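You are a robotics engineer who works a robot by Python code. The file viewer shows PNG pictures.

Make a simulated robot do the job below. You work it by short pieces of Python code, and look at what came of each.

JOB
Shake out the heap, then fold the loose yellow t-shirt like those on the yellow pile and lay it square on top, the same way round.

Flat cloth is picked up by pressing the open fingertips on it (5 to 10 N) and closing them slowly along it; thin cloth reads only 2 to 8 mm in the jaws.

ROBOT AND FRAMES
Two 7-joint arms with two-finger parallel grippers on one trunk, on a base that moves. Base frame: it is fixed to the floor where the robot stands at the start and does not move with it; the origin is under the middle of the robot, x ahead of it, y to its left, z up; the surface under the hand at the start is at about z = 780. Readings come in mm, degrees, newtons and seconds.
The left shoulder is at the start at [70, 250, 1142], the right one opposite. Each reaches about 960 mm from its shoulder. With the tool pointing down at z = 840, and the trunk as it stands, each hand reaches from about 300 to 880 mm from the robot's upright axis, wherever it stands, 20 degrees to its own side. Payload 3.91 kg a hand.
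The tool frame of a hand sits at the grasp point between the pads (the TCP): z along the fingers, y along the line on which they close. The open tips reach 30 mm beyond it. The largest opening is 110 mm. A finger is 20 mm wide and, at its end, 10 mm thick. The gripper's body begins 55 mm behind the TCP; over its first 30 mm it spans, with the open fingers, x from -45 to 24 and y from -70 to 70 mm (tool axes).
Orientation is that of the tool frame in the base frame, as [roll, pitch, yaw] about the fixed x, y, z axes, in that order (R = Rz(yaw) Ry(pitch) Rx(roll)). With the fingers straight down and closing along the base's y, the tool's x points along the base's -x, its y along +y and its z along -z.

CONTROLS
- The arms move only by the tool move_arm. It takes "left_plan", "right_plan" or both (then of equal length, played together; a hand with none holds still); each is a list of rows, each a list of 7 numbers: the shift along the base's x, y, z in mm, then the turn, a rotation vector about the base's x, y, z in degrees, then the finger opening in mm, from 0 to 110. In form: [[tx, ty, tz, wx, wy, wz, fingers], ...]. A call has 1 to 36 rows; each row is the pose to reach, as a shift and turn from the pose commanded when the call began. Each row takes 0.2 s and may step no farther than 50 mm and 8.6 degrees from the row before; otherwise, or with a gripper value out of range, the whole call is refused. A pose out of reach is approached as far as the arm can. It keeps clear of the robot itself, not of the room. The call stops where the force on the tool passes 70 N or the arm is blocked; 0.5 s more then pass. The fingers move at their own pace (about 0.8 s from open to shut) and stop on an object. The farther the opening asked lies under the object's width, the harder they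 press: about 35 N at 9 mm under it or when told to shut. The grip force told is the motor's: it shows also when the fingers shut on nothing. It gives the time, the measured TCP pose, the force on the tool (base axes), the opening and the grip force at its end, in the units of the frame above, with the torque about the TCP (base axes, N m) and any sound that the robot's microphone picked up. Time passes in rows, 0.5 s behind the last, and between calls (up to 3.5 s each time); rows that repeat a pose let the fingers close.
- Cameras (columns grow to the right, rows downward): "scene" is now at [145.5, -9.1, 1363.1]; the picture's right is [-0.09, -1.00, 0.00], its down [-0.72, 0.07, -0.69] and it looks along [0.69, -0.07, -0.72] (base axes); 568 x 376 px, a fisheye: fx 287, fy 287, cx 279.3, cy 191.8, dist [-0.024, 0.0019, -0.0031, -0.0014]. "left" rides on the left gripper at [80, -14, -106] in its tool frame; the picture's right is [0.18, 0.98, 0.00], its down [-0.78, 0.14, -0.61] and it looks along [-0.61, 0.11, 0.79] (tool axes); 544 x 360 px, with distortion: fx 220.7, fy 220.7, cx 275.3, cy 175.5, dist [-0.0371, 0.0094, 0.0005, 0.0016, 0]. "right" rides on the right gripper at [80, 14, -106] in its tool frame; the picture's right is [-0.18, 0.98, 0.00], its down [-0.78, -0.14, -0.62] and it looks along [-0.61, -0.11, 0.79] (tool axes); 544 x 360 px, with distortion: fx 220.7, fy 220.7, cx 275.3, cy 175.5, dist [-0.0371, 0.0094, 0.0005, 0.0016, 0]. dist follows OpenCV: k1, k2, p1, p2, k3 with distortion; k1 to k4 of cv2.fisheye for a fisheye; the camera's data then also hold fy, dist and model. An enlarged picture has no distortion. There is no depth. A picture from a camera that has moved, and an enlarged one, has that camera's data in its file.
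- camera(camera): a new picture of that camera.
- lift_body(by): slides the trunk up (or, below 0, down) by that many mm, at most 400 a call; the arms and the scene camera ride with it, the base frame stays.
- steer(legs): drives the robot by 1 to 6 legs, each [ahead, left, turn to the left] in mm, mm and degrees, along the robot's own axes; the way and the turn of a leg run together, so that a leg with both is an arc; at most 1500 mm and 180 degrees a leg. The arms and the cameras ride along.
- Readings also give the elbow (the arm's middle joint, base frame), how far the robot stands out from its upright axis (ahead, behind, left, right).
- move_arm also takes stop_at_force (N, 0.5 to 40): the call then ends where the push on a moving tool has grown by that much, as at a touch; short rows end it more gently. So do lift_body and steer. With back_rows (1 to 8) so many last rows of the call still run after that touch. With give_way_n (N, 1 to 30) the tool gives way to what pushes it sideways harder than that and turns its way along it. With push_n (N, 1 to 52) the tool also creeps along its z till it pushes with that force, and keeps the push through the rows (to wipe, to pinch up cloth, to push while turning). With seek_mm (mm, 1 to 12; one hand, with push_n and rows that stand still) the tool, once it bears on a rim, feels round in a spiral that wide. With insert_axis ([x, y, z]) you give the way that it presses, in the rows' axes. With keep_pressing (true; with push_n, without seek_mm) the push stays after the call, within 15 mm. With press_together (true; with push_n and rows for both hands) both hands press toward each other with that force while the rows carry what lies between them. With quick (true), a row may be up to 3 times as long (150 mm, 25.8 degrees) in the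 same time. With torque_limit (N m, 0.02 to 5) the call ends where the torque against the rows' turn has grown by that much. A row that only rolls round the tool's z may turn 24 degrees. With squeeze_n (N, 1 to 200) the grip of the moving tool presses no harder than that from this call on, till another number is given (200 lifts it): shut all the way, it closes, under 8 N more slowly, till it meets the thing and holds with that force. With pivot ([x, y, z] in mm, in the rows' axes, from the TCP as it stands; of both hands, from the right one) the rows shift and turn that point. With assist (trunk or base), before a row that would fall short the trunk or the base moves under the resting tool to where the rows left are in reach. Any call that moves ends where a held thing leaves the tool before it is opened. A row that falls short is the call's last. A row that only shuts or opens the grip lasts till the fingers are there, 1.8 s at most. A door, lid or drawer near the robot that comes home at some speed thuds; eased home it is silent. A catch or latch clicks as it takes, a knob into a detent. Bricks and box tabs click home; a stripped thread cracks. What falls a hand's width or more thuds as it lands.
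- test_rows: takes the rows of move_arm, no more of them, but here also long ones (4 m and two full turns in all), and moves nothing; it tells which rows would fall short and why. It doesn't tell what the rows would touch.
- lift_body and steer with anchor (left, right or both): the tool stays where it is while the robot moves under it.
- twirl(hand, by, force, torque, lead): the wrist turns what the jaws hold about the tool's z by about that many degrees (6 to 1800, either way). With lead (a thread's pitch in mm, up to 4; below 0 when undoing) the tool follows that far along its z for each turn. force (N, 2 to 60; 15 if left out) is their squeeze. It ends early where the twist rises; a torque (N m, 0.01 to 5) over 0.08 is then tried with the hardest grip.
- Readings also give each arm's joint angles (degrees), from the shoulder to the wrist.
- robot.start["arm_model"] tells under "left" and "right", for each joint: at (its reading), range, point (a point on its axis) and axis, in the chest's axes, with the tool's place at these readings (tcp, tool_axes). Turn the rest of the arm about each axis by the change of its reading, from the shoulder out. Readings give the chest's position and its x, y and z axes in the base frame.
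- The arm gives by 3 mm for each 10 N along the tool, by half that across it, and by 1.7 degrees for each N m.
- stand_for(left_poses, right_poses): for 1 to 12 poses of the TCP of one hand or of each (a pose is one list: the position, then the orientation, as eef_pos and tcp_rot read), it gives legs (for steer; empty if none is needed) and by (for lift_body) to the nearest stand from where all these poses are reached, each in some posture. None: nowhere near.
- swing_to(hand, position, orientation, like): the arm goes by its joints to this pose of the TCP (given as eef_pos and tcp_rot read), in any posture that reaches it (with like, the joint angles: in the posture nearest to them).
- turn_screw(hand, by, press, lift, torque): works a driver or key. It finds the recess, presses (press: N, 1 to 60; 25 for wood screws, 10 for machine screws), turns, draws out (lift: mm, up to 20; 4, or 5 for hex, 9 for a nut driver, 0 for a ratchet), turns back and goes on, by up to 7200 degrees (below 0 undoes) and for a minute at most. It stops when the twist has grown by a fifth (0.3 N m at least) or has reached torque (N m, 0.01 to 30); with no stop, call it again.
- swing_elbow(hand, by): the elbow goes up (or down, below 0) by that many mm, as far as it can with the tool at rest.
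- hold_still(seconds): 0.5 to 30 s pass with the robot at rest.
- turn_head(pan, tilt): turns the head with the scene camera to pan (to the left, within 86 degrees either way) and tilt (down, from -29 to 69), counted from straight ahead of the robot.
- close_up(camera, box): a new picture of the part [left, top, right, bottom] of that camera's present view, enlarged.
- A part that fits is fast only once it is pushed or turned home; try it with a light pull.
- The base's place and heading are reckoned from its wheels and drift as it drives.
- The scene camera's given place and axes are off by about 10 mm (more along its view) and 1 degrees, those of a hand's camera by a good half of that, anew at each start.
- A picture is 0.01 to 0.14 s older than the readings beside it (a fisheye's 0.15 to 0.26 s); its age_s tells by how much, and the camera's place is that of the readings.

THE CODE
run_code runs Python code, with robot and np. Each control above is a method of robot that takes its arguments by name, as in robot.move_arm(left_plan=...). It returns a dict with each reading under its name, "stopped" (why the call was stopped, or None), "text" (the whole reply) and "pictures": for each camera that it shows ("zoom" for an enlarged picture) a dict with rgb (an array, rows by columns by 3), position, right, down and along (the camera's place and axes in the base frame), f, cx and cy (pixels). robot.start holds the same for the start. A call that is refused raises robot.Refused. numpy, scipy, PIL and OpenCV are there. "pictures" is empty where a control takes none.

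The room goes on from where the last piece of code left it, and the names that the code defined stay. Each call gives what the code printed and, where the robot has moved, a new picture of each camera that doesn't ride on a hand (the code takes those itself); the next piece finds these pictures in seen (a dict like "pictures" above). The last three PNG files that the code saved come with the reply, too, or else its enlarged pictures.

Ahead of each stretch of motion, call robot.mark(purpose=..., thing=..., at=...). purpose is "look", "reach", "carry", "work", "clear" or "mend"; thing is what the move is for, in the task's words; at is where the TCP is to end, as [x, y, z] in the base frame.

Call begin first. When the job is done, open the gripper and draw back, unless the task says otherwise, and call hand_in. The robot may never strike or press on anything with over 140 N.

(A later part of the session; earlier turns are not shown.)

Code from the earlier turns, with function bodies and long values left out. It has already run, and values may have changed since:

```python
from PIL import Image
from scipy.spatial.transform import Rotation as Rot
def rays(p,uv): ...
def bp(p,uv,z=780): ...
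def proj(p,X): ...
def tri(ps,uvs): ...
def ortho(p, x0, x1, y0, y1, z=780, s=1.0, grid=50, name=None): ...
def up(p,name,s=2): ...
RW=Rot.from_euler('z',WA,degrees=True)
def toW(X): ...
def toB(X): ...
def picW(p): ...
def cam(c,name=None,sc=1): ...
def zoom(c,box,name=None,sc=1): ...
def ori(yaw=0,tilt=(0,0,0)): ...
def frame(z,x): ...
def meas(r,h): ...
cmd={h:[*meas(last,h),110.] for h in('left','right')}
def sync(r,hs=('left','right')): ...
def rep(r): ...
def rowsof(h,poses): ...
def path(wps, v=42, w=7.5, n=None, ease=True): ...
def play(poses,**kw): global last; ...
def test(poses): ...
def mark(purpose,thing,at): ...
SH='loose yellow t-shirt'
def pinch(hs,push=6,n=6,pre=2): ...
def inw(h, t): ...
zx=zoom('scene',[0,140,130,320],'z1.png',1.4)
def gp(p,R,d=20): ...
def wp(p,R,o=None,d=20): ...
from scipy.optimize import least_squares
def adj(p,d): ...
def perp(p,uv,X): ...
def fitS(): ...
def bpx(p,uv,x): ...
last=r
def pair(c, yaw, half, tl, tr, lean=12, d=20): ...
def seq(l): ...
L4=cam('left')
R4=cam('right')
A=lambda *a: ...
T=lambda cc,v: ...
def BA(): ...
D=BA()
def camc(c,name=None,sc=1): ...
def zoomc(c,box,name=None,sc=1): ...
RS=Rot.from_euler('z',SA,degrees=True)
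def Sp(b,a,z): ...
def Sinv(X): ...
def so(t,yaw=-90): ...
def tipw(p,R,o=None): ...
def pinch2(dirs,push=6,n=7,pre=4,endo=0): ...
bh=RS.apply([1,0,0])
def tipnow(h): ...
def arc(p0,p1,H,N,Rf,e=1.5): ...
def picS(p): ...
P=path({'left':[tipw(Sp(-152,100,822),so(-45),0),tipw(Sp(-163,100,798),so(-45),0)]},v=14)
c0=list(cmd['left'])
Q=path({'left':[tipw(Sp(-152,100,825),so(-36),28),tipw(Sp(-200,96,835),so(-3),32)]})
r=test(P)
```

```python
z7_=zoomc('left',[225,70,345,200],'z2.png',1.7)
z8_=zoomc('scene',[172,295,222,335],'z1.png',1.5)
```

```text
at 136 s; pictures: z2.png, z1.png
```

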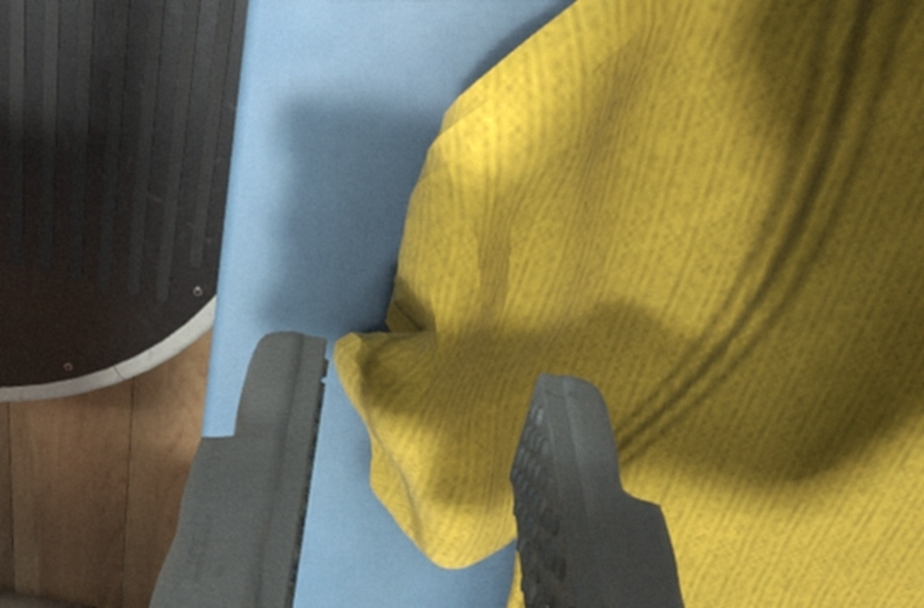

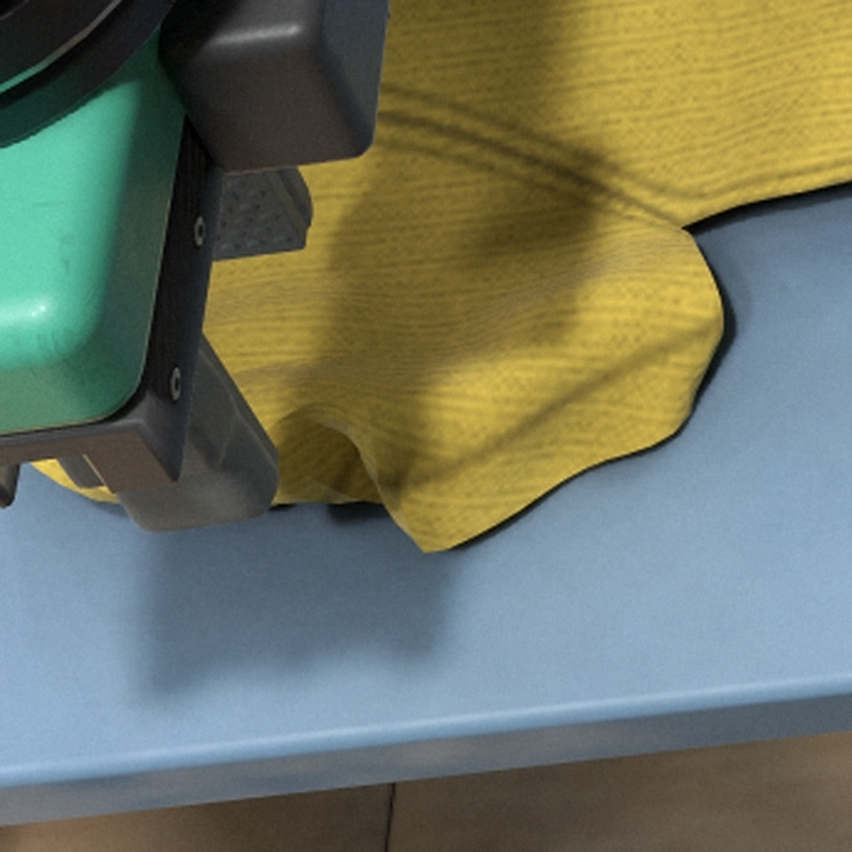

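```python
sync(last)
mark('work',SH,Sp(-195,70,812))
play(path({'left':[tipw(Sp(-209,70,789),so(2),31)],'right':[tipw(Sp(-151,-205,789),so(5),36)]},v=25))
r=pinch2({'left':bh,'right':bh},n=6)
L=camc('left','l.png',1.5);R=camc('right','r.png',1.5)
print(Sinv(tipnow('left')),Sinv(tipnow('right')))
```

```text
t 137.7 stopped None
left [342.1  58.8 818.6] z [0.03, -0.0, -1.0] x [-0.05, 1.0, -0.0] F [-0.2  0.2 -0.4] open 31.5 g 0.1 q [79, 44, -107, 139, 64, -81, 12] elb [ 372.4  420.4 1079.1]
right [ 412.7 -212.4  818.8] z [0.09, 0.01, -1.0] x [-0.05, 1.0, 0.0] F [ 0.4 -0.1 -0.2] open 37.1 g 0.2 q [84, 38, -107, 129, -113, 77, 1] elb [ 392.2 -573.1 1098.9]
  > left joints allow a turn about the tool's z of: [200.0, -170.0]
  > right joints allow a turn about the tool's z of: [180.0, -190.0]
t 140.3 stopped None
left [355.1  59.1 808.8] z [0.03, -0.0, -1.0] x [-0.05, 1.0, -0.01] F [-2.4  1.3  7.8] open 3.0 g 35.0 q [79, 44, -107, 136, 64, -79, 10] elb [ 370.9  421.8 1076. ]
right [ 428.6 -211.7  811.6] z [0.09, 0.0, -1.0] x [-0.05, 1.0, 0.0] F [-1.4 -0.2  5.2] open 2.3 g 22.4 q [83, 38, -107, 126, -113, 76, -1] elb [ 393.3 -570.2 1095.9]
  > left joints allow a turn about the tool's z of: [200.0, -170.0]
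  > right joints allow a turn about the tool's z of: [200.0, -180.0]
[-196.7   69.3  778.8] [-135.6 -204.8  781.7]
at 140 s; pictures: scene, l.png, r.png
```

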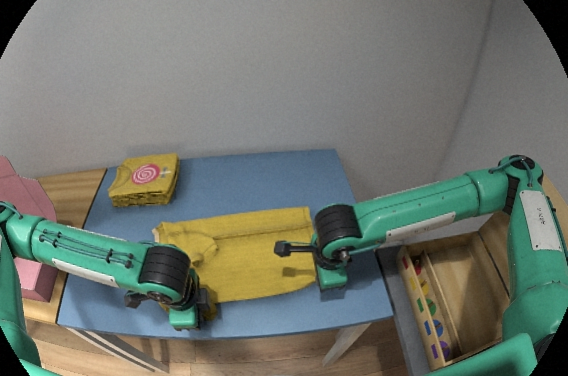

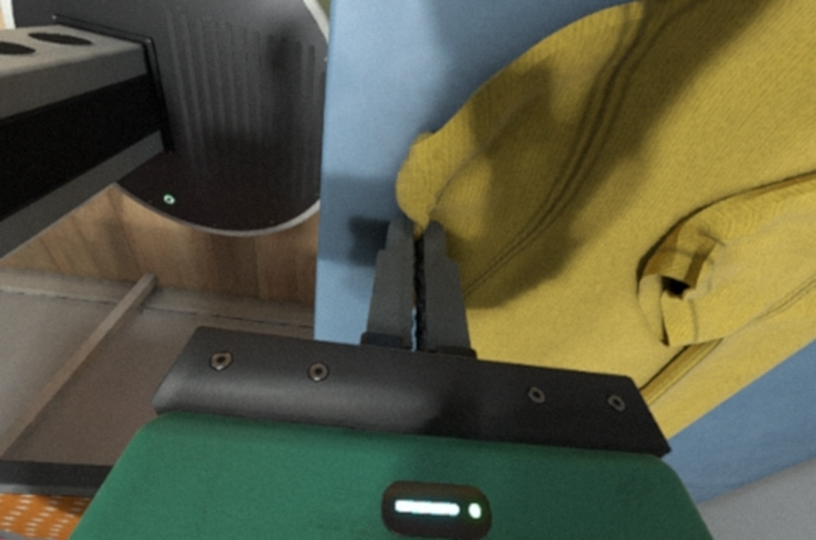

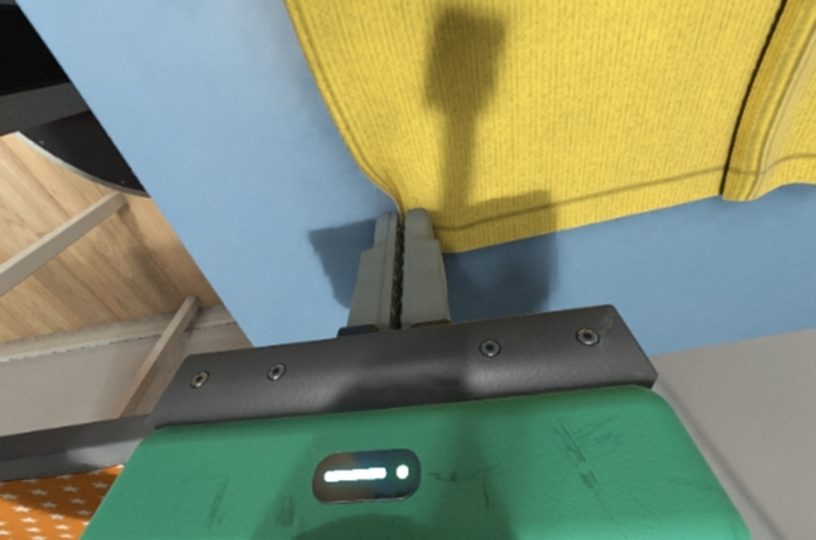

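```python
l0,r0=tipnow('left'),tipnow('right'); sl,sr=Sinv(l0),Sinv(r0)
P={'left':arc(l0,Sp(10,sl[1]+4,803),92,14,lambda s:so(2-37*s),e=1.7),
   'right':arc(r0,Sp(-37,sr[1]-2,796),42,14,lambda s:so(5-40*s),e=1.7)}
r=test(P)
if 'every row' in r['text']:
    mark('work',SH,P['left'][-1][0])
    play(P)
    L=camc('left','l.png',1.5);R=camc('right')
    zs=zoomc('scene',[130,170,340,330],'z1.png',1.6)
    ortho(picS(zs),-130,130,-260,240,z=785,s=2.2,grid=20,name='o1.png')
```

```text
14 rows; every row is in reach
t 143.7 stopped None
left [580.   75.2 825.1] z [-0.57, -0.03, -0.82] x [-0.05, 1.0, 0.0] F [-1.8  0.8 -0.8] open 3.0 g 35.2 q [80, 29, -97, 75, 110, -98, -40] elb [ 429.4  333.8 1075.1]
right [ 547.8 -208.   818.8] z [-0.57, -0.03, -0.82] x [-0.05, 1.0, 0.0] F [-0.1  0.5 -1.2] open 2.3 g 22.3 q [81, 24, -101, 79, -68, 96, -39] elb [ 436.3 -486.9 1079.1]
  > left joints allow a turn about the tool's z of: [130.0, -230.0]
  > right joints allow a turn about the tool's z of: [230.0, -130.0]
at 144 s; pictures: scene, l.png, z1.png, o1.png
```

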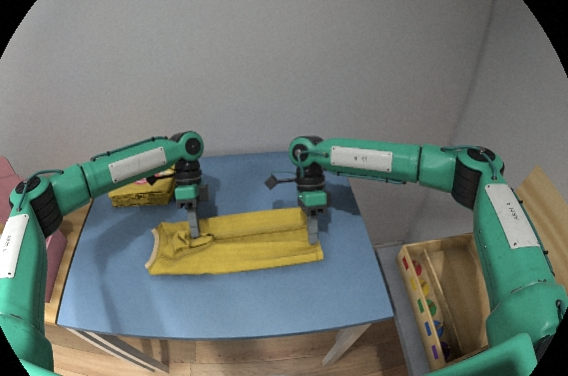

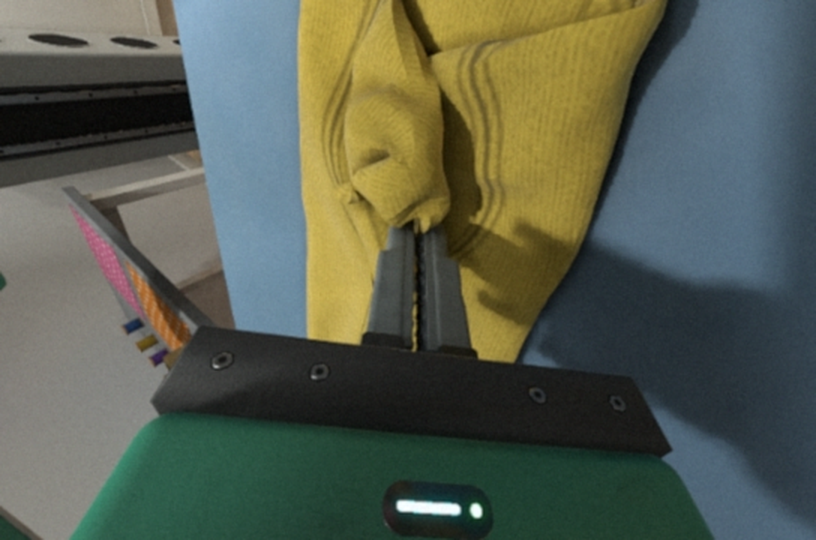

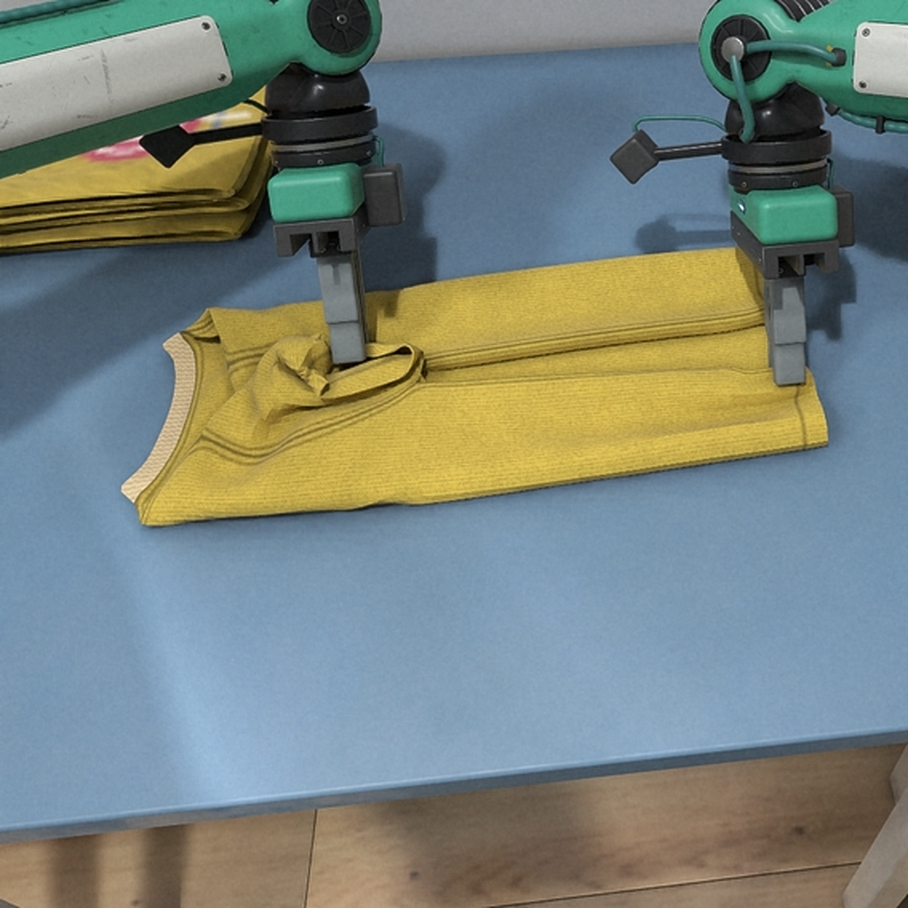

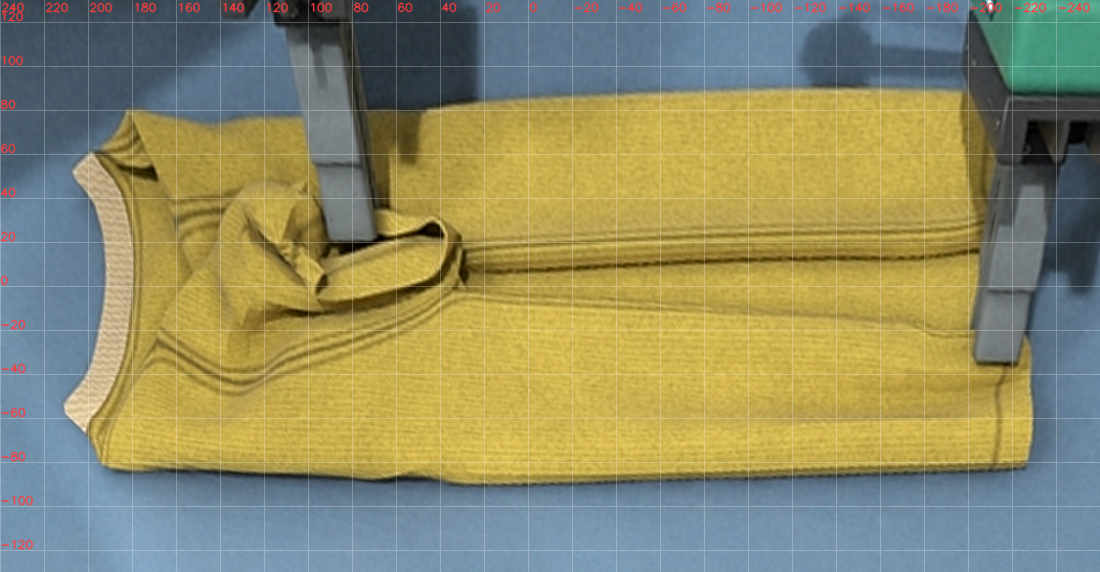

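```python
z6_=zoomc('scene',[165,215,220,265],'z1.png',1.6)
z7_=zoomc('left',[200,20,350,170],'z2.png',1.7)
```

```text
at 144 s; pictures: z1.png, z2.png
```

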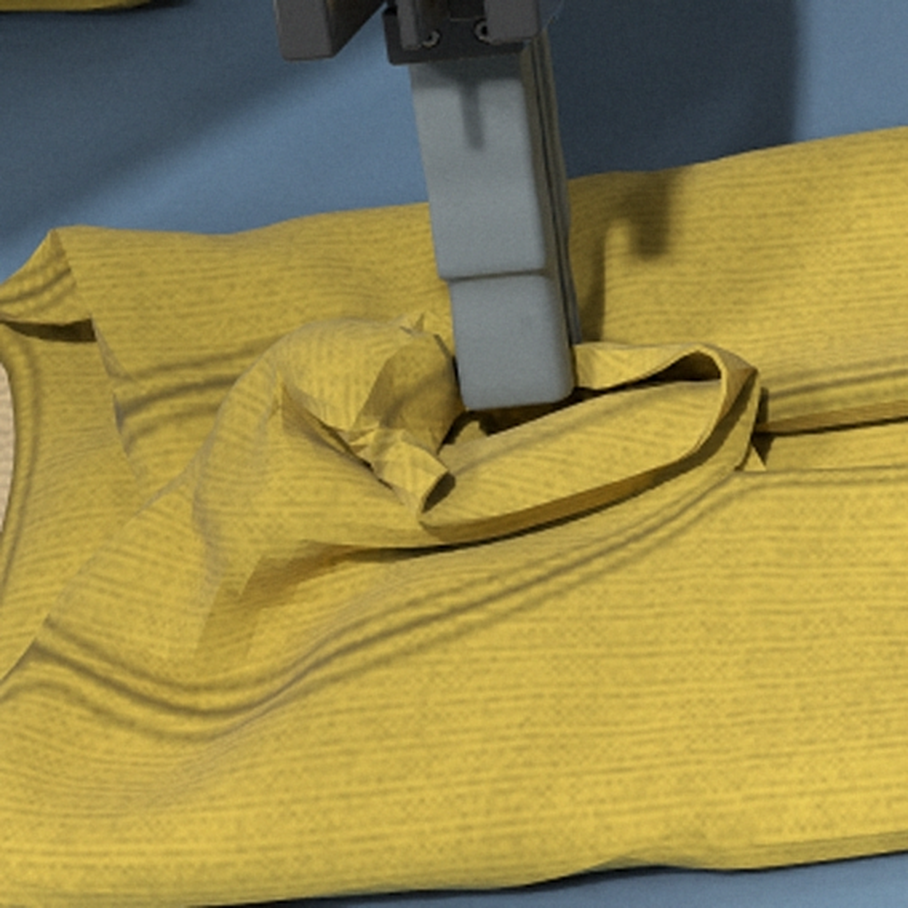

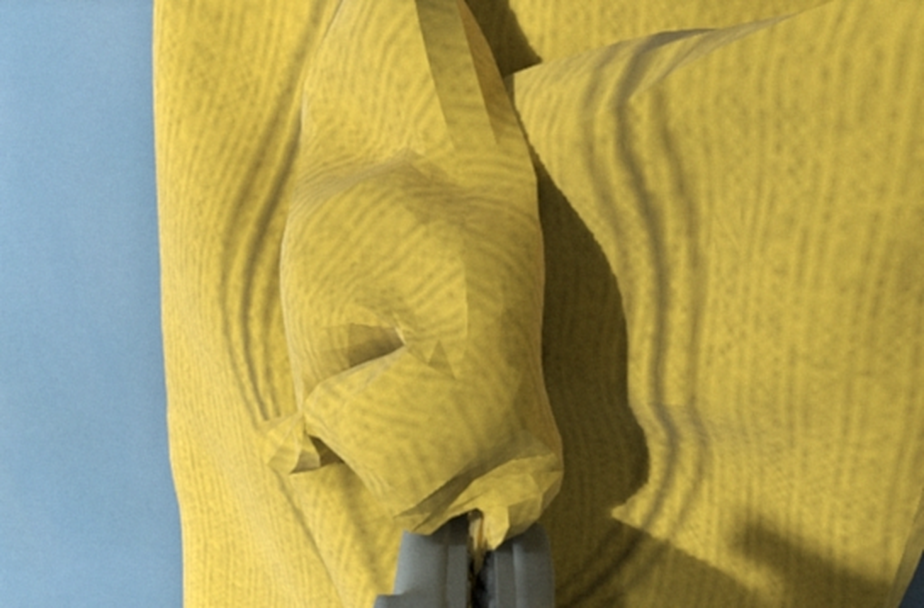

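```python
al_,ar_=sl[1]+4,sr[1]-2
P={'left':[tipw(Sp(5,al_,801),so(-35),0),tipw(Sp(7,al_,803),so(-35),12),tipw(Sp(12,al_,807),so(-35),24),tipw(Sp(26,al_,812),so(-35),28)],
   'right':[tipw(Sp(-38,ar_,796),so(-35),0),tipw(Sp(-37,ar_,798),so(-35),12),tipw(Sp(-33,ar_,803),so(-35),24),tipw(Sp(-22,ar_,805),so(-35),28)]}
c0={h:list(cmd[h]) for h in cmd}
for h in P: cmd[h]=list(P[h][-1])
Q=path({'left':[tipw(Sp(40,al_+5,832),so(-28),30),tipw(Sp(5,95,850),so(-15),30)],
        'right':[tipw(Sp(0,ar_,828),so(-28),32),tipw(Sp(-30,-215,870),so(-10),36)]})
cmd.update(c0)
for h in P: P[h]+=Q[h]
mark('clear',SH,P['left'][-1][0])
play(P)
L=camc('left')
z6_=zoomc('scene',[165,215,220,265],'z1.png',1.6)
z7_=zoomc('left',[200,50,350,170],'z2.png',1.7)
zs=zoomc('scene',[130,170,340,330])
ortho(picS(zs),-130,130,-260,240,z=785,s=2.2,grid=20,name='o1.png');
```

```text
t 146.8 stopped None
left [563.7  95.4 876.7] z [-0.26, -0.01, -0.97] x [-0.05, 1.0, 0.0] F [-0.8  0.7 -0.5] open 30.9 g 0.1 q [87, 39, -97, 96, 99, -89, -30] elb [ 397.4  396.6 1119.9]
right [ 543.1 -216.4  897.3] z [-0.18, -0.01, -0.98] x [-0.05, 1.0, 0.0] F [-0.1  0.5  0. ] open 35.5 g 0.1 q [90, 34, -99, 101, -82, 86, -26] elb [ 412.7 -546.1 1141. ]
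  > left joints allow a turn about the tool's z of: [140.0, -200.0]
  > right joints allow a turn about the tool's z of: [200.0, -140.0]
at 147 s; pictures: scene, z1.png, z2.png, o1.png
```

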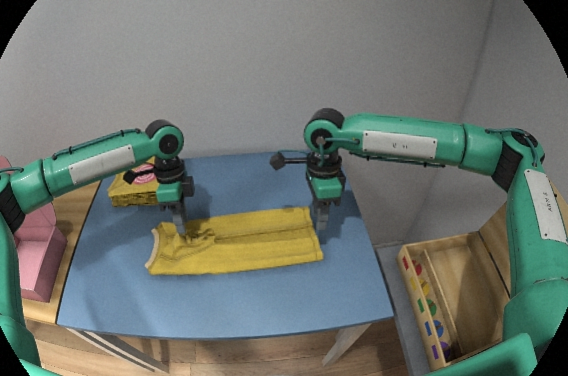

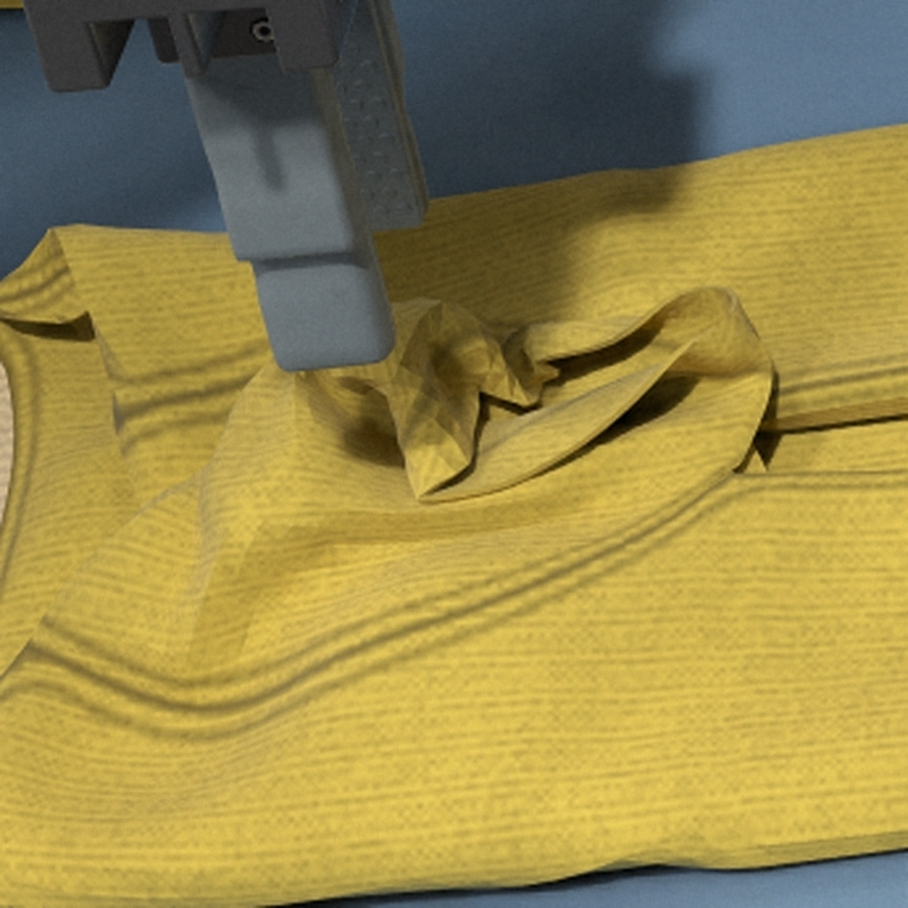

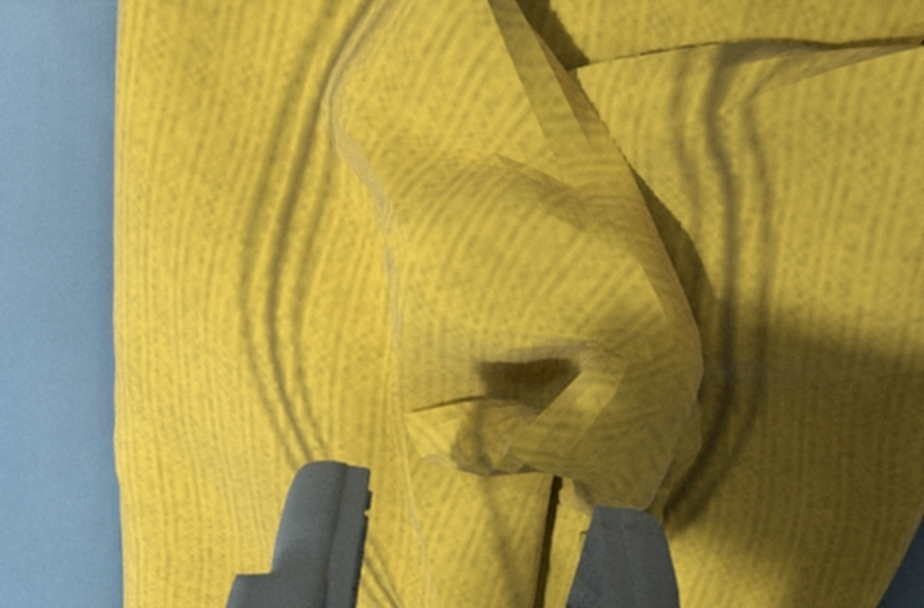

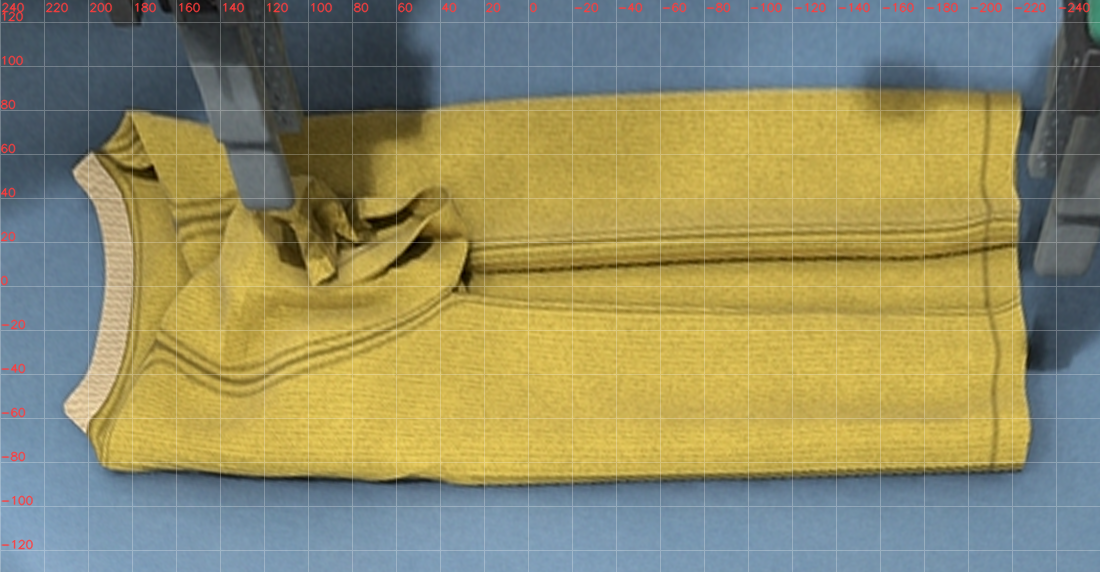

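```python
for k,a,b in(('corner',(422,497),(408,412)),('kink',(388,392),(590,347)),('top',(295,368),(500,158)),('notch',(193,485),(578,68)),('hemfold',(478,400),(555,478)),('seam',(205,706),(290,130))):
    X,e=tri([z6_,z7_],[A(*a)/1.6,A(*b)/1.7]); print(k,Sinv(X),e)
```

```text
corner [-16.7  91.3 806.8] [1.6, 1.6]
kink [ 13.2 105.5 797.3] [5.2, 5.2]
top [  0.3 127.3 818.2] [16.0, 16.0]
notch [ -0.3 145.1 792.3] [6.3, 6.3]
hemfold [ 10.8  83.9 799.3] [0.9, 0.9]
seam [-49.  130.2 794.5] [0.3, 0.3]
at 147 s; pictures: none, as the robot has not moved
```

```python
sync(last)
mark('work',SH,Sp(75,90,850))
P=path({'left':[tipw(Sp(-35,93,825),so(-15),0),tipw(Sp(-42,92,798),so(-15),0)]},v=22)
c0=list(cmd['left']); cmd['left']=list(P['left'][-1])
Q=path({'left':[tipw(Sp(10,90,796),so(-15),0),tipw(Sp(58,87,794),so(-15),0),tipw(Sp(70,88,830),so(-15),0)]},v=11); cmd['left']=c0
P['left']+=Q['left']
play(P)
z6_=zoomc('scene',[160,210,225,270],'z1.png',1.6)
z7_=zoomc('left',[130,30,330,190],'z2.png',1.7)
zs=zoomc('scene',[130,170,340,330])
ortho(picS(zs),-130,130,-260,240,z=785,s=2.2,grid=20,name='o1.png');
```

```text
t 151.2 stopped None
left [628.9  92.1 858.9] z [-0.25, -0.01, -0.97] x [-0.05, 1.0, 0.0] F [-0.9  0.8 -0.5] open 0.0 g 27.3 q [86, 33, -98, 82, 100, -88, -38] elb [ 421.6  358.3 1114. ]
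right [ 543.3 -216.4  897.4] z [-0.18, -0.01, -0.98] x [-0.05, 1.0, 0.0] F [ 0.3  0.  -0.1] open 35.5 g 0.0 q [91, 34, -99, 101, -82, 86, -26] elb [ 413.  -546.1 1140. ]
  > left joints allow a turn about the tool's z of: [130.0, -210.0]
at 151 s; pictures: scene, z1.png, z2.png, o1.png
```

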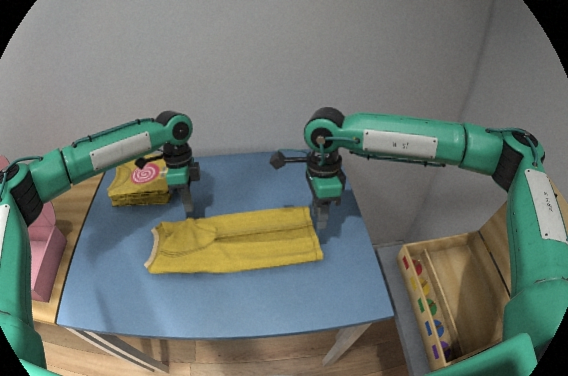

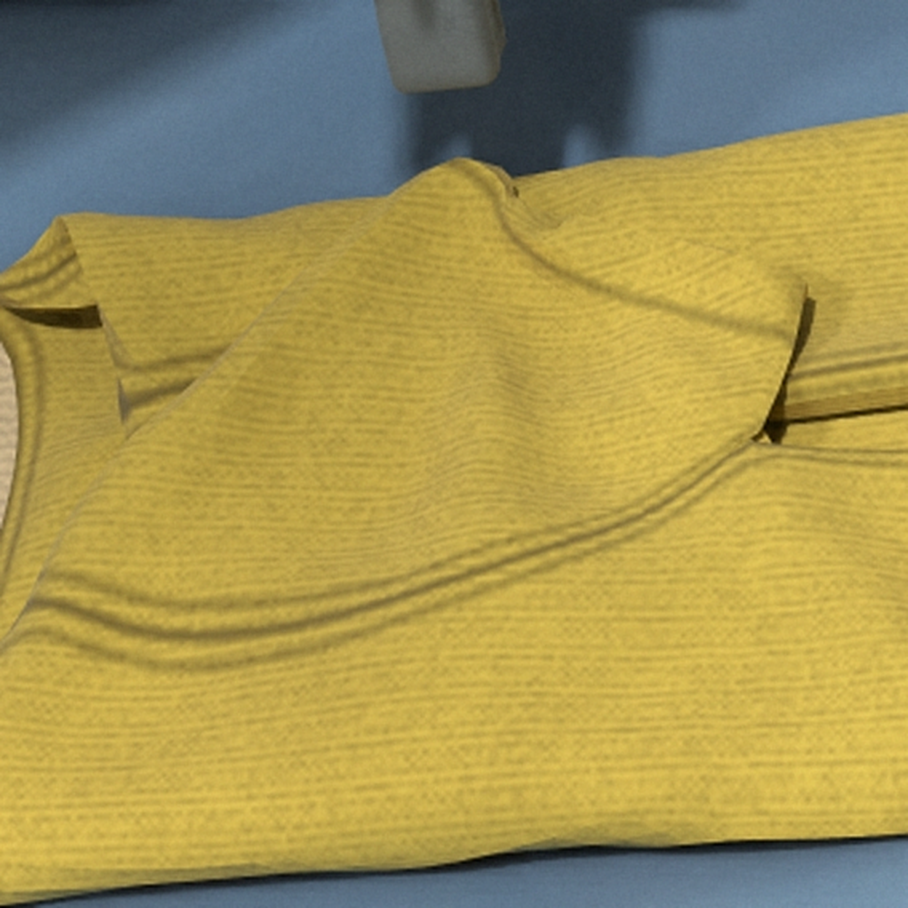

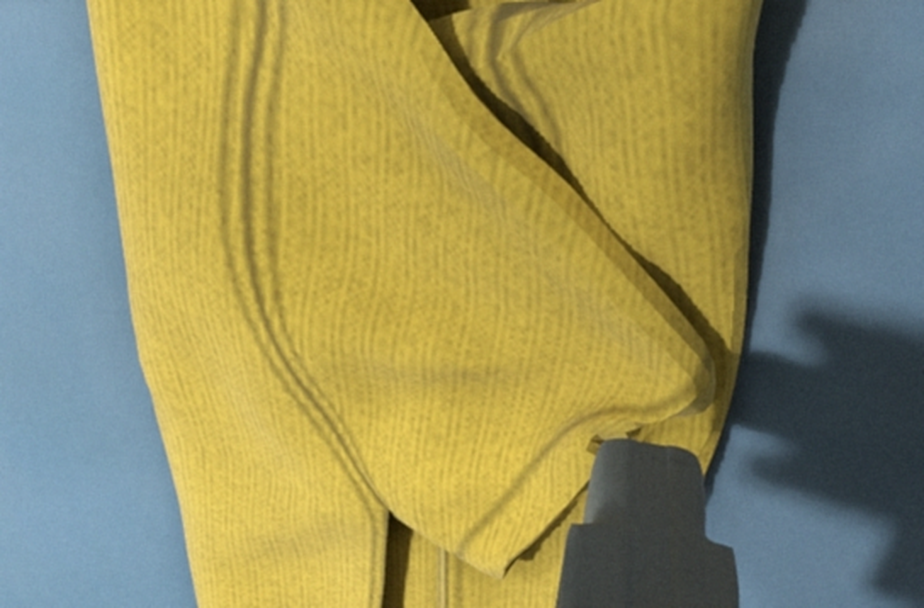

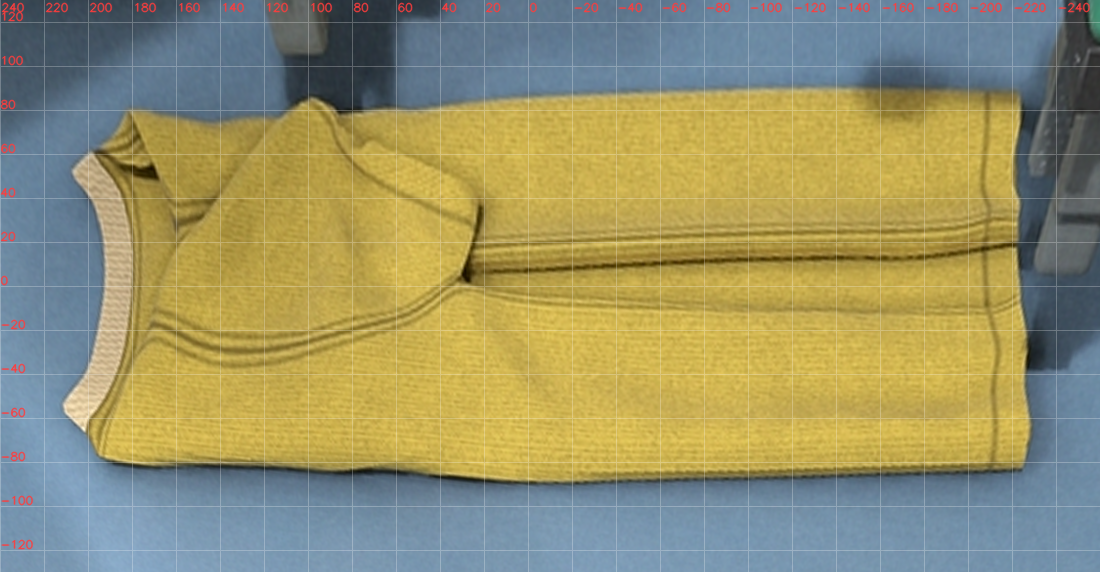

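```python
zxa=adj(zx,D['s']); L4a=adj(L4,D['l'])
print(bp(zxa,A(648,365)/1.4,780),bp(L4a,A(888,243)/2,780))
print('hinge',tri([zxa,L4a],[A(604,320)/1.4,A(947,290)/2]))
for x in(530,545,560,580):
    print(x,bpx(zxa,A([604,320],[425,165],[540,185],[612,270],[320,92])/1.4,x).tolist().__repr__()[:0],np.round(bpx(zxa,A([604,320],[425,165],[540,185],[612,270],[320,92])/1.4,x)[:,1:]).tolist())
zy=zoomc('scene',[0,160,110,310],'z1.png',1.4)
print(last['text'])
```

```text
[[557.7 502.6 780. ]] [[564.1 503.8 780. ]]
hinge (array([568.2, 511. , 845.4]), [2.0, 2.0])
530  [[464.0, 896.0], [472.0, 1079.0], [412.0, 1056.0], [419.0, 961.0], [486.0, 1140.0]]
545  [[483.0, 877.0], [491.0, 1068.0], [429.0, 1044.0], [436.0, 945.0], [506.0, 1130.0]]
560  [[502.0, 858.0], [510.0, 1056.0], [446.0, 1031.0], [453.0, 929.0], [526.0, 1121.0]]
580  [[527.0, 832.0], [536.0, 1040.0], [468.0, 1015.0], [475.0, 907.0], [552.0, 1109.0]]
time: 151.2
left_eef_pos: [782.3, -195.0, 858.9]
left_tcp_rot: [-165.3, -0.2, 68.6]
left_contact_force: [-0.5, 1.1, -0.5]
left_torque: [-0.15, -0.05, 0.01]
left_opening: 0.0
left_grasp_force: 27.3
left_joint angles: [86.4, 32.8, -98.3, 81.6, 99.8, -88.5, -38.5]
left_elbow: [704.0, 133.2, 1114.0]
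right_eef_pos: [576.4, -440.2, 897.4]
right_tcp_rot: [-169.8, -0.2, 68.4]
right_contact_force: [0.3, -0.1, -0.1]
right_torque: [0.02, 0.06, -0.01]
right_opening: 35.5
right_grasp_force: 0.0
right_joint angles: [90.7, 33.5, -98.6, 101.3, -82.0, 86.1, -26.5]
right_elbow: [321.1, -686.2, 1140.0]
left joints allow a turn about the tool's z of: [130.0, -210.0]
trunk travel left (down, up): [-576.0, 364.0]
robot x, y, heading: [138.6, -101.2, -25.2]
stands out: [740.0, 290.0, 530.0, 530.0]
chest position: [141.8, -101.2, 1138.7]
chest axes: [[0.9066, -0.422, -0.0045], [0.422, 0.9066, -0.0002], [0.0042, -0.0018, 1.0]]
head pan, tilt: [-5.4, 45.8]
at 151 s; pictures: z1.png
```

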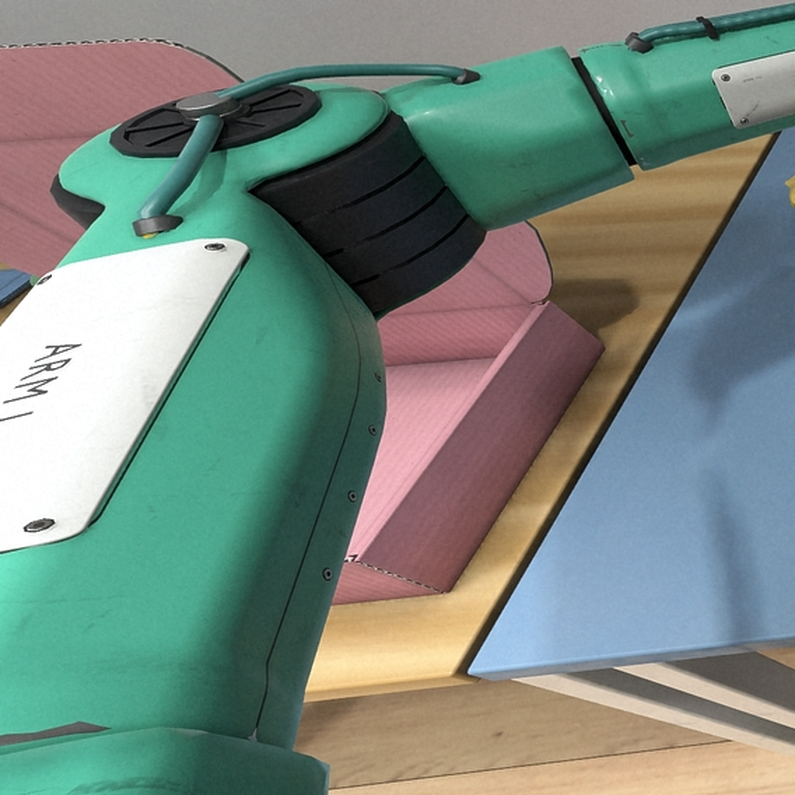

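```python
R4a=adj(R4,D['r'])
up(R4,'r.png',2)
print(bp(R4a,A([402,283],[553,258])/2,0))
zw=zoomc('scene',[330,130,450,290],'z1.png',1.5)
S=camc('scene')
print(bp(S,[[200,157],[335,149]],780))
Image.fromarray(R4['rgb'][90:180,160:300]).resize((980,630),Image.LANCZOS).save('z2.png')
```

```text
[[ 943.  -858.6    0. ]
 [ 943.4 -423.1    0. ]]
[[ 900.   106.3  780. ]
 [ 908.2 -351.2  780. ]]
at 151 s; pictures: r.png, z1.png, z2.png
```

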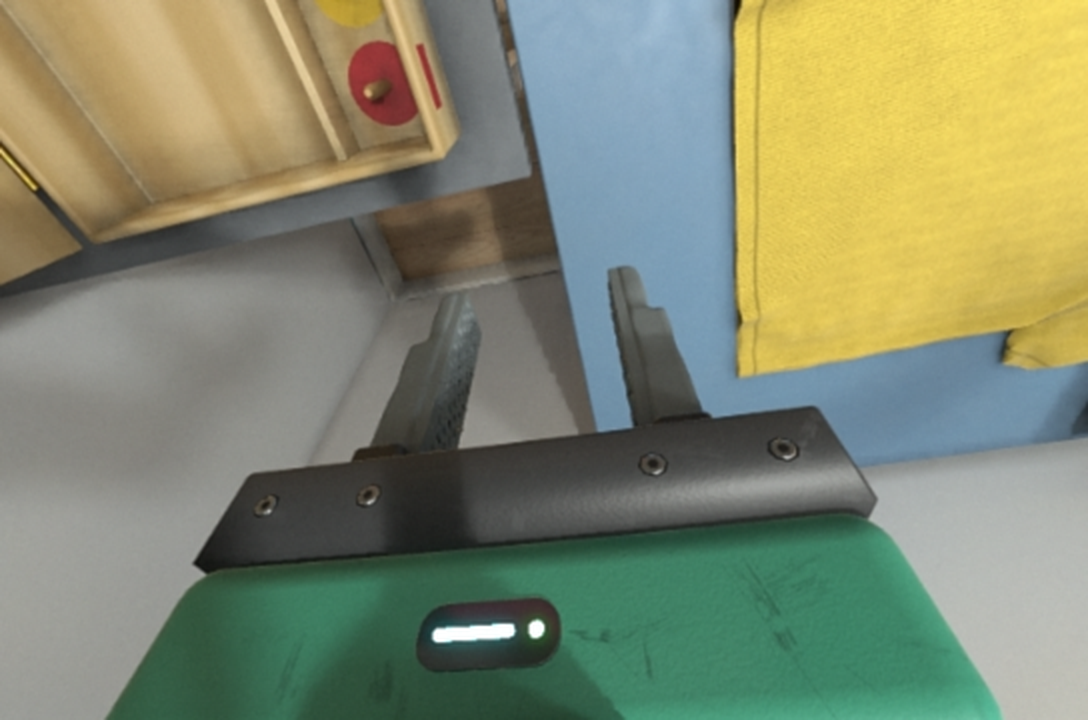

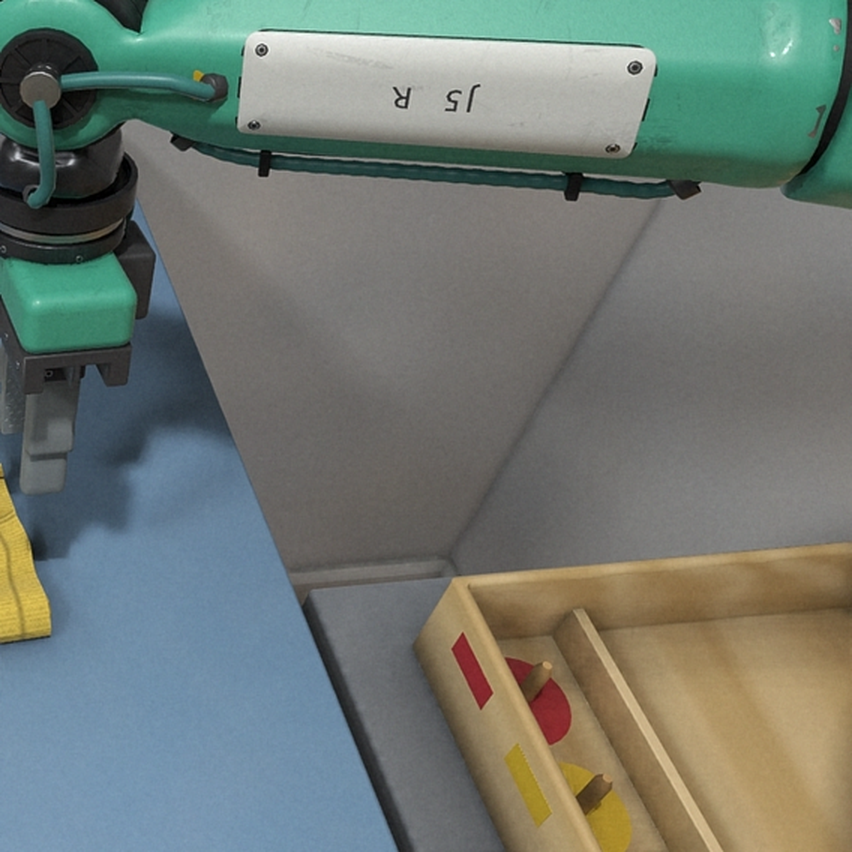

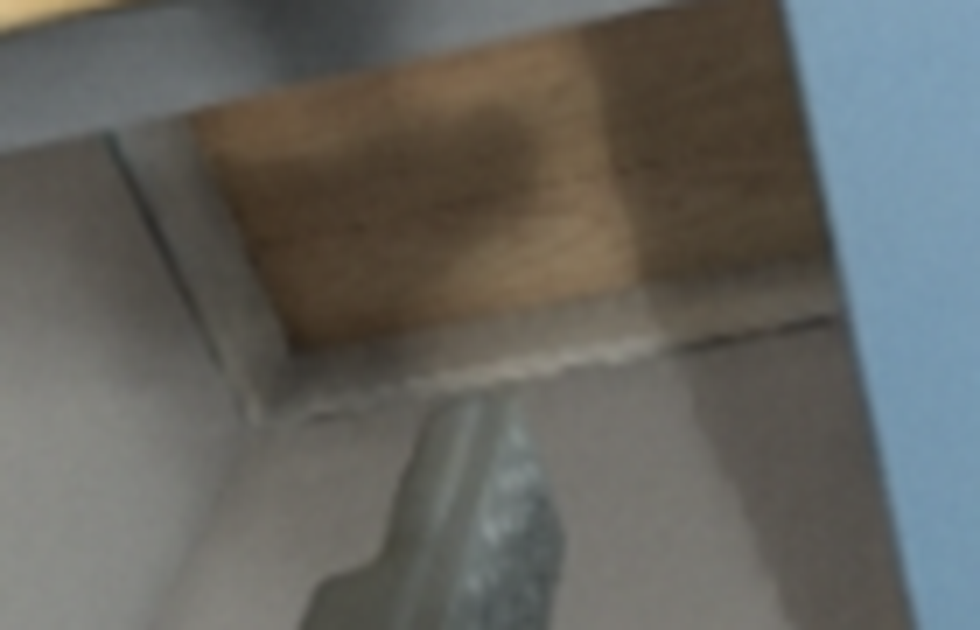

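```python
sync(last)
def ho(t,lean):  # camera toward far side; t>0: fingers point toward -a (right); lean>0: wrist toward far side
    return RS*Rot.from_euler('x',-t,degrees=True)*Rot.from_euler('y',lean,degrees=True)*ori(-180)
print(ho(10,16).as_matrix()[:,2])
def hp(a,z,t,o,bl=66,br=-62,tl=None,ll=16,lr=-5):
    return {'left':tipw(Sp(bl,a,z),ho(t if tl is None else tl,ll),o),'right':tipw(Sp(br,a,z),ho(t,lr),o)}
for p in (hp(-218,781,-5,36),hp(170,800,25,0),hp(170,800,12,0),hp(190,781,10,56)):
    r=robot.stand_for(left_poses=[[*map(float,toB(p['left'][0])),*map(float,(RW*p['left'][1]).as_euler('xyz',degrees=True))]],right_poses=[[*map(float,toB(p['right'][0])),*map(float,(RW*p['right'][1]).as_euler('xyz',degrees=True))]])
    print(r['text'])
P=path(seq([{'left':tipw(Sp(90,-60,880),so(-10,-135),20),'right':tipw(Sp(-60,-230,870),so(0,-150),36)},hp(-218,830,-5,36),hp(-218,781,-5,36),hp(-20,950,8,0),hp(170,800,20,0)]))
test(P);
```

```text
[-0.3 -0.2 -0.9]
legs: [[0.0, 0.0, -30.0]]
by: 0.0
legs: [[0.0, 150.0, 0.0]]
by: 0.0
legs: [[75.0, 75.0, 0.0]]
by: 0.0
legs: [[75.0, 75.0, 0.0]]
by: 0.0
34 rows; right hand would fall short: row 33, 34 (row 33: joint 2 at its end (1 is at the shoulder); short by 28.0 mm and 1.0 degrees; no clear posture reaches the last pose from here; it does with the base 71.0 mm ahead and 71.0 to the left; it does with the tool turned by [14.0, -5.0, 1.0] degrees about the base axes; with assist the robot looks for a place from which the rows are in reach)
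at 151 s; pictures: scene
```

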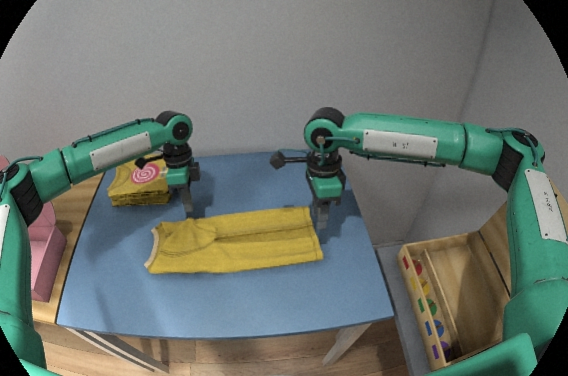

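```python
AM=robot.start['arm_model']
def fk(h,q):
    m=AM[h]; R=np.eye(3); t=np.zeros(3); pts=[]
    for i in range(7):
        p=np.array(m['point'][i]); ax=np.array(m['axis'][i]); ax=ax/np.linalg.norm(ax)
        pts.append(R@p+t)
        Ri=Rot.from_rotvec(ax*np.radians(q[i]-m['at'][i])).as_matrix()
        t=t+R@(p-Ri@p); R=R@Ri
    return R@np.array(m['tcp'])+t, R@np.array(m['tool_axes']).T, np.array(pts)
def chest(bx,by,th,z=1139): 
    Rc=Rot.from_euler('z',th,degrees=True); return np.array([bx,by,z])+Rc.apply([3,0,0]),Rc
def ik(h,p,R,base,q0,wq=0.02):
    o,Rc=chest(*base); pc=Rc.inv().apply(np.array(p)-o); Rt=(Rc.inv()*R).as_matrix()
    lo,hi=np.array(AM[h]['range']).T; lo=lo+2; hi=hi-2; lo[3]=12
    def f(q):
        a,b,_=fk(h,q); return np.r_[a-pc,np.degrees(Rot.from_matrix(b@Rt.T).as_rotvec())*3,(q-q0)*wq]
    s=least_squares(f,np.clip(q0,lo+.1,hi-.1),bounds=(lo,hi)); q=s.x
    pts=Rc.apply(fk(h,q)[2])+o
    return q,np.linalg.norm(s.fun[:6]),pts
qL=np.array(last['left_joint angles']);qR=np.array(last['right_joint angles'])
o,Rc=chest(4,-90,-0.7); print(Rc.apply(fk('left',qL)[0])+o,meas(last,'left')[0])
for base in((4,-90,-0.7),(30,-50,0),(50,-30,0),(70,-20,0),(70,-40,5)):
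    print(base)
    for p in (hp(-218,781,-5,36),hp(170,800,25,0),hp(190,781,10,56)):
        out=[]
        for h,q0 in(('left',np.array([80,20,-95,60,90,-90,-140.])),('right',np.array([85,10,-100,90,-90,85,80.]))):
            q,e,pts=ik(h,p[h][0],p[h][1],base,q0); out.append((np.round(q).astype(int).tolist(),round(e,1)))
        print('  ',out)
```

```text
[627.8  88.6 864.4] [628.9  92.1 858.9]
(4, -90, -0.7)
   [([78, -14, -93, 35, 93, -94, -126], np.float64(0.0)), ([82, 40, -103, 114, -107, 70, 75], np.float64(0.0))]
   [([72, 48, -83, 79, 109, -82, -153], np.float64(0.0)), ([71, -21, -90, 67, -117, 101, 82], np.float64(49.8))]
   [([76, 46, -90, 80, 100, -85, -145], np.float64(0.0)), ([70, -21, -90, 66, -117, 92, 82], np.float64(25.9))]
(30, -50, 0)
   [([77, -19, -93, 33, 93, -93, -124], np.float64(0.0)), ([82, 48, -104, 121, -109, 69, 74], np.float64(0.0))]
   [([71, 47, -84, 86, 108, -79, -147], np.float64(0.0)), ([69, -21, -90, 69, -118, 110, 85], np.float64(17.9))]
   [([75, 44, -90, 86, 99, -84, -139], np.float64(0.0)), ([81, -21, -103, 70, -100, 88, 90], np.float64(0.0))]
(50, -30, 0)
   [([77, -20, -93, 36, 93, -93, -120], np.float64(0.0)), ([82, 52, -105, 124, -110, 69, 74], np.float64(0.0))]
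   [([71, 48, -85, 90, 107, -77, -143], np.float64(0.0)), ([70, -21, -92, 72, -115, 113, 88], np.float64(3.7))]
   [([75, 44, -91, 90, 98, -82, -134], np.float64(0.0)), ([82, -18, -105, 77, -98, 86, 94], np.float64(0.0))]
(70, -20, 0)
   [([76, -19, -94, 40, 93, -93, -116], np.float64(0.0)), ([81, 54, -106, 128, -112, 69, 75], np.float64(0.0))]
   [([71, 49, -86, 95, 106, -75, -140], np.float64(0.0)), ([76, -21, -99, 75, -105, 108, 94], np.float64(0.0))]
   [([75, 45, -91, 95, 97, -81, -131], np.float64(0.0)), ([82, -17, -105, 82, -99, 87, 98], np.float64(0.0))]
(70, -40, 5)
   [([74, -21, -90, 42, 88, -93, -117], np.float64(8.0)), ([81, 58, -106, 131, -114, 70, 79], np.float64(0.0))]
   [([71, 43, -85, 90, 106, -78, -143], np.float64(0.0)), ([85, -20, -107, 75, -92, 99, 97], np.float64(0.0))]
   [([75, 40, -91, 90, 97, -83, -135], np.float64(0.0)), ([83, -15, -105, 82, -98, 87, 100], np.float64(0.0))]
at 151 s; pictures: none, as the robot has not moved
```

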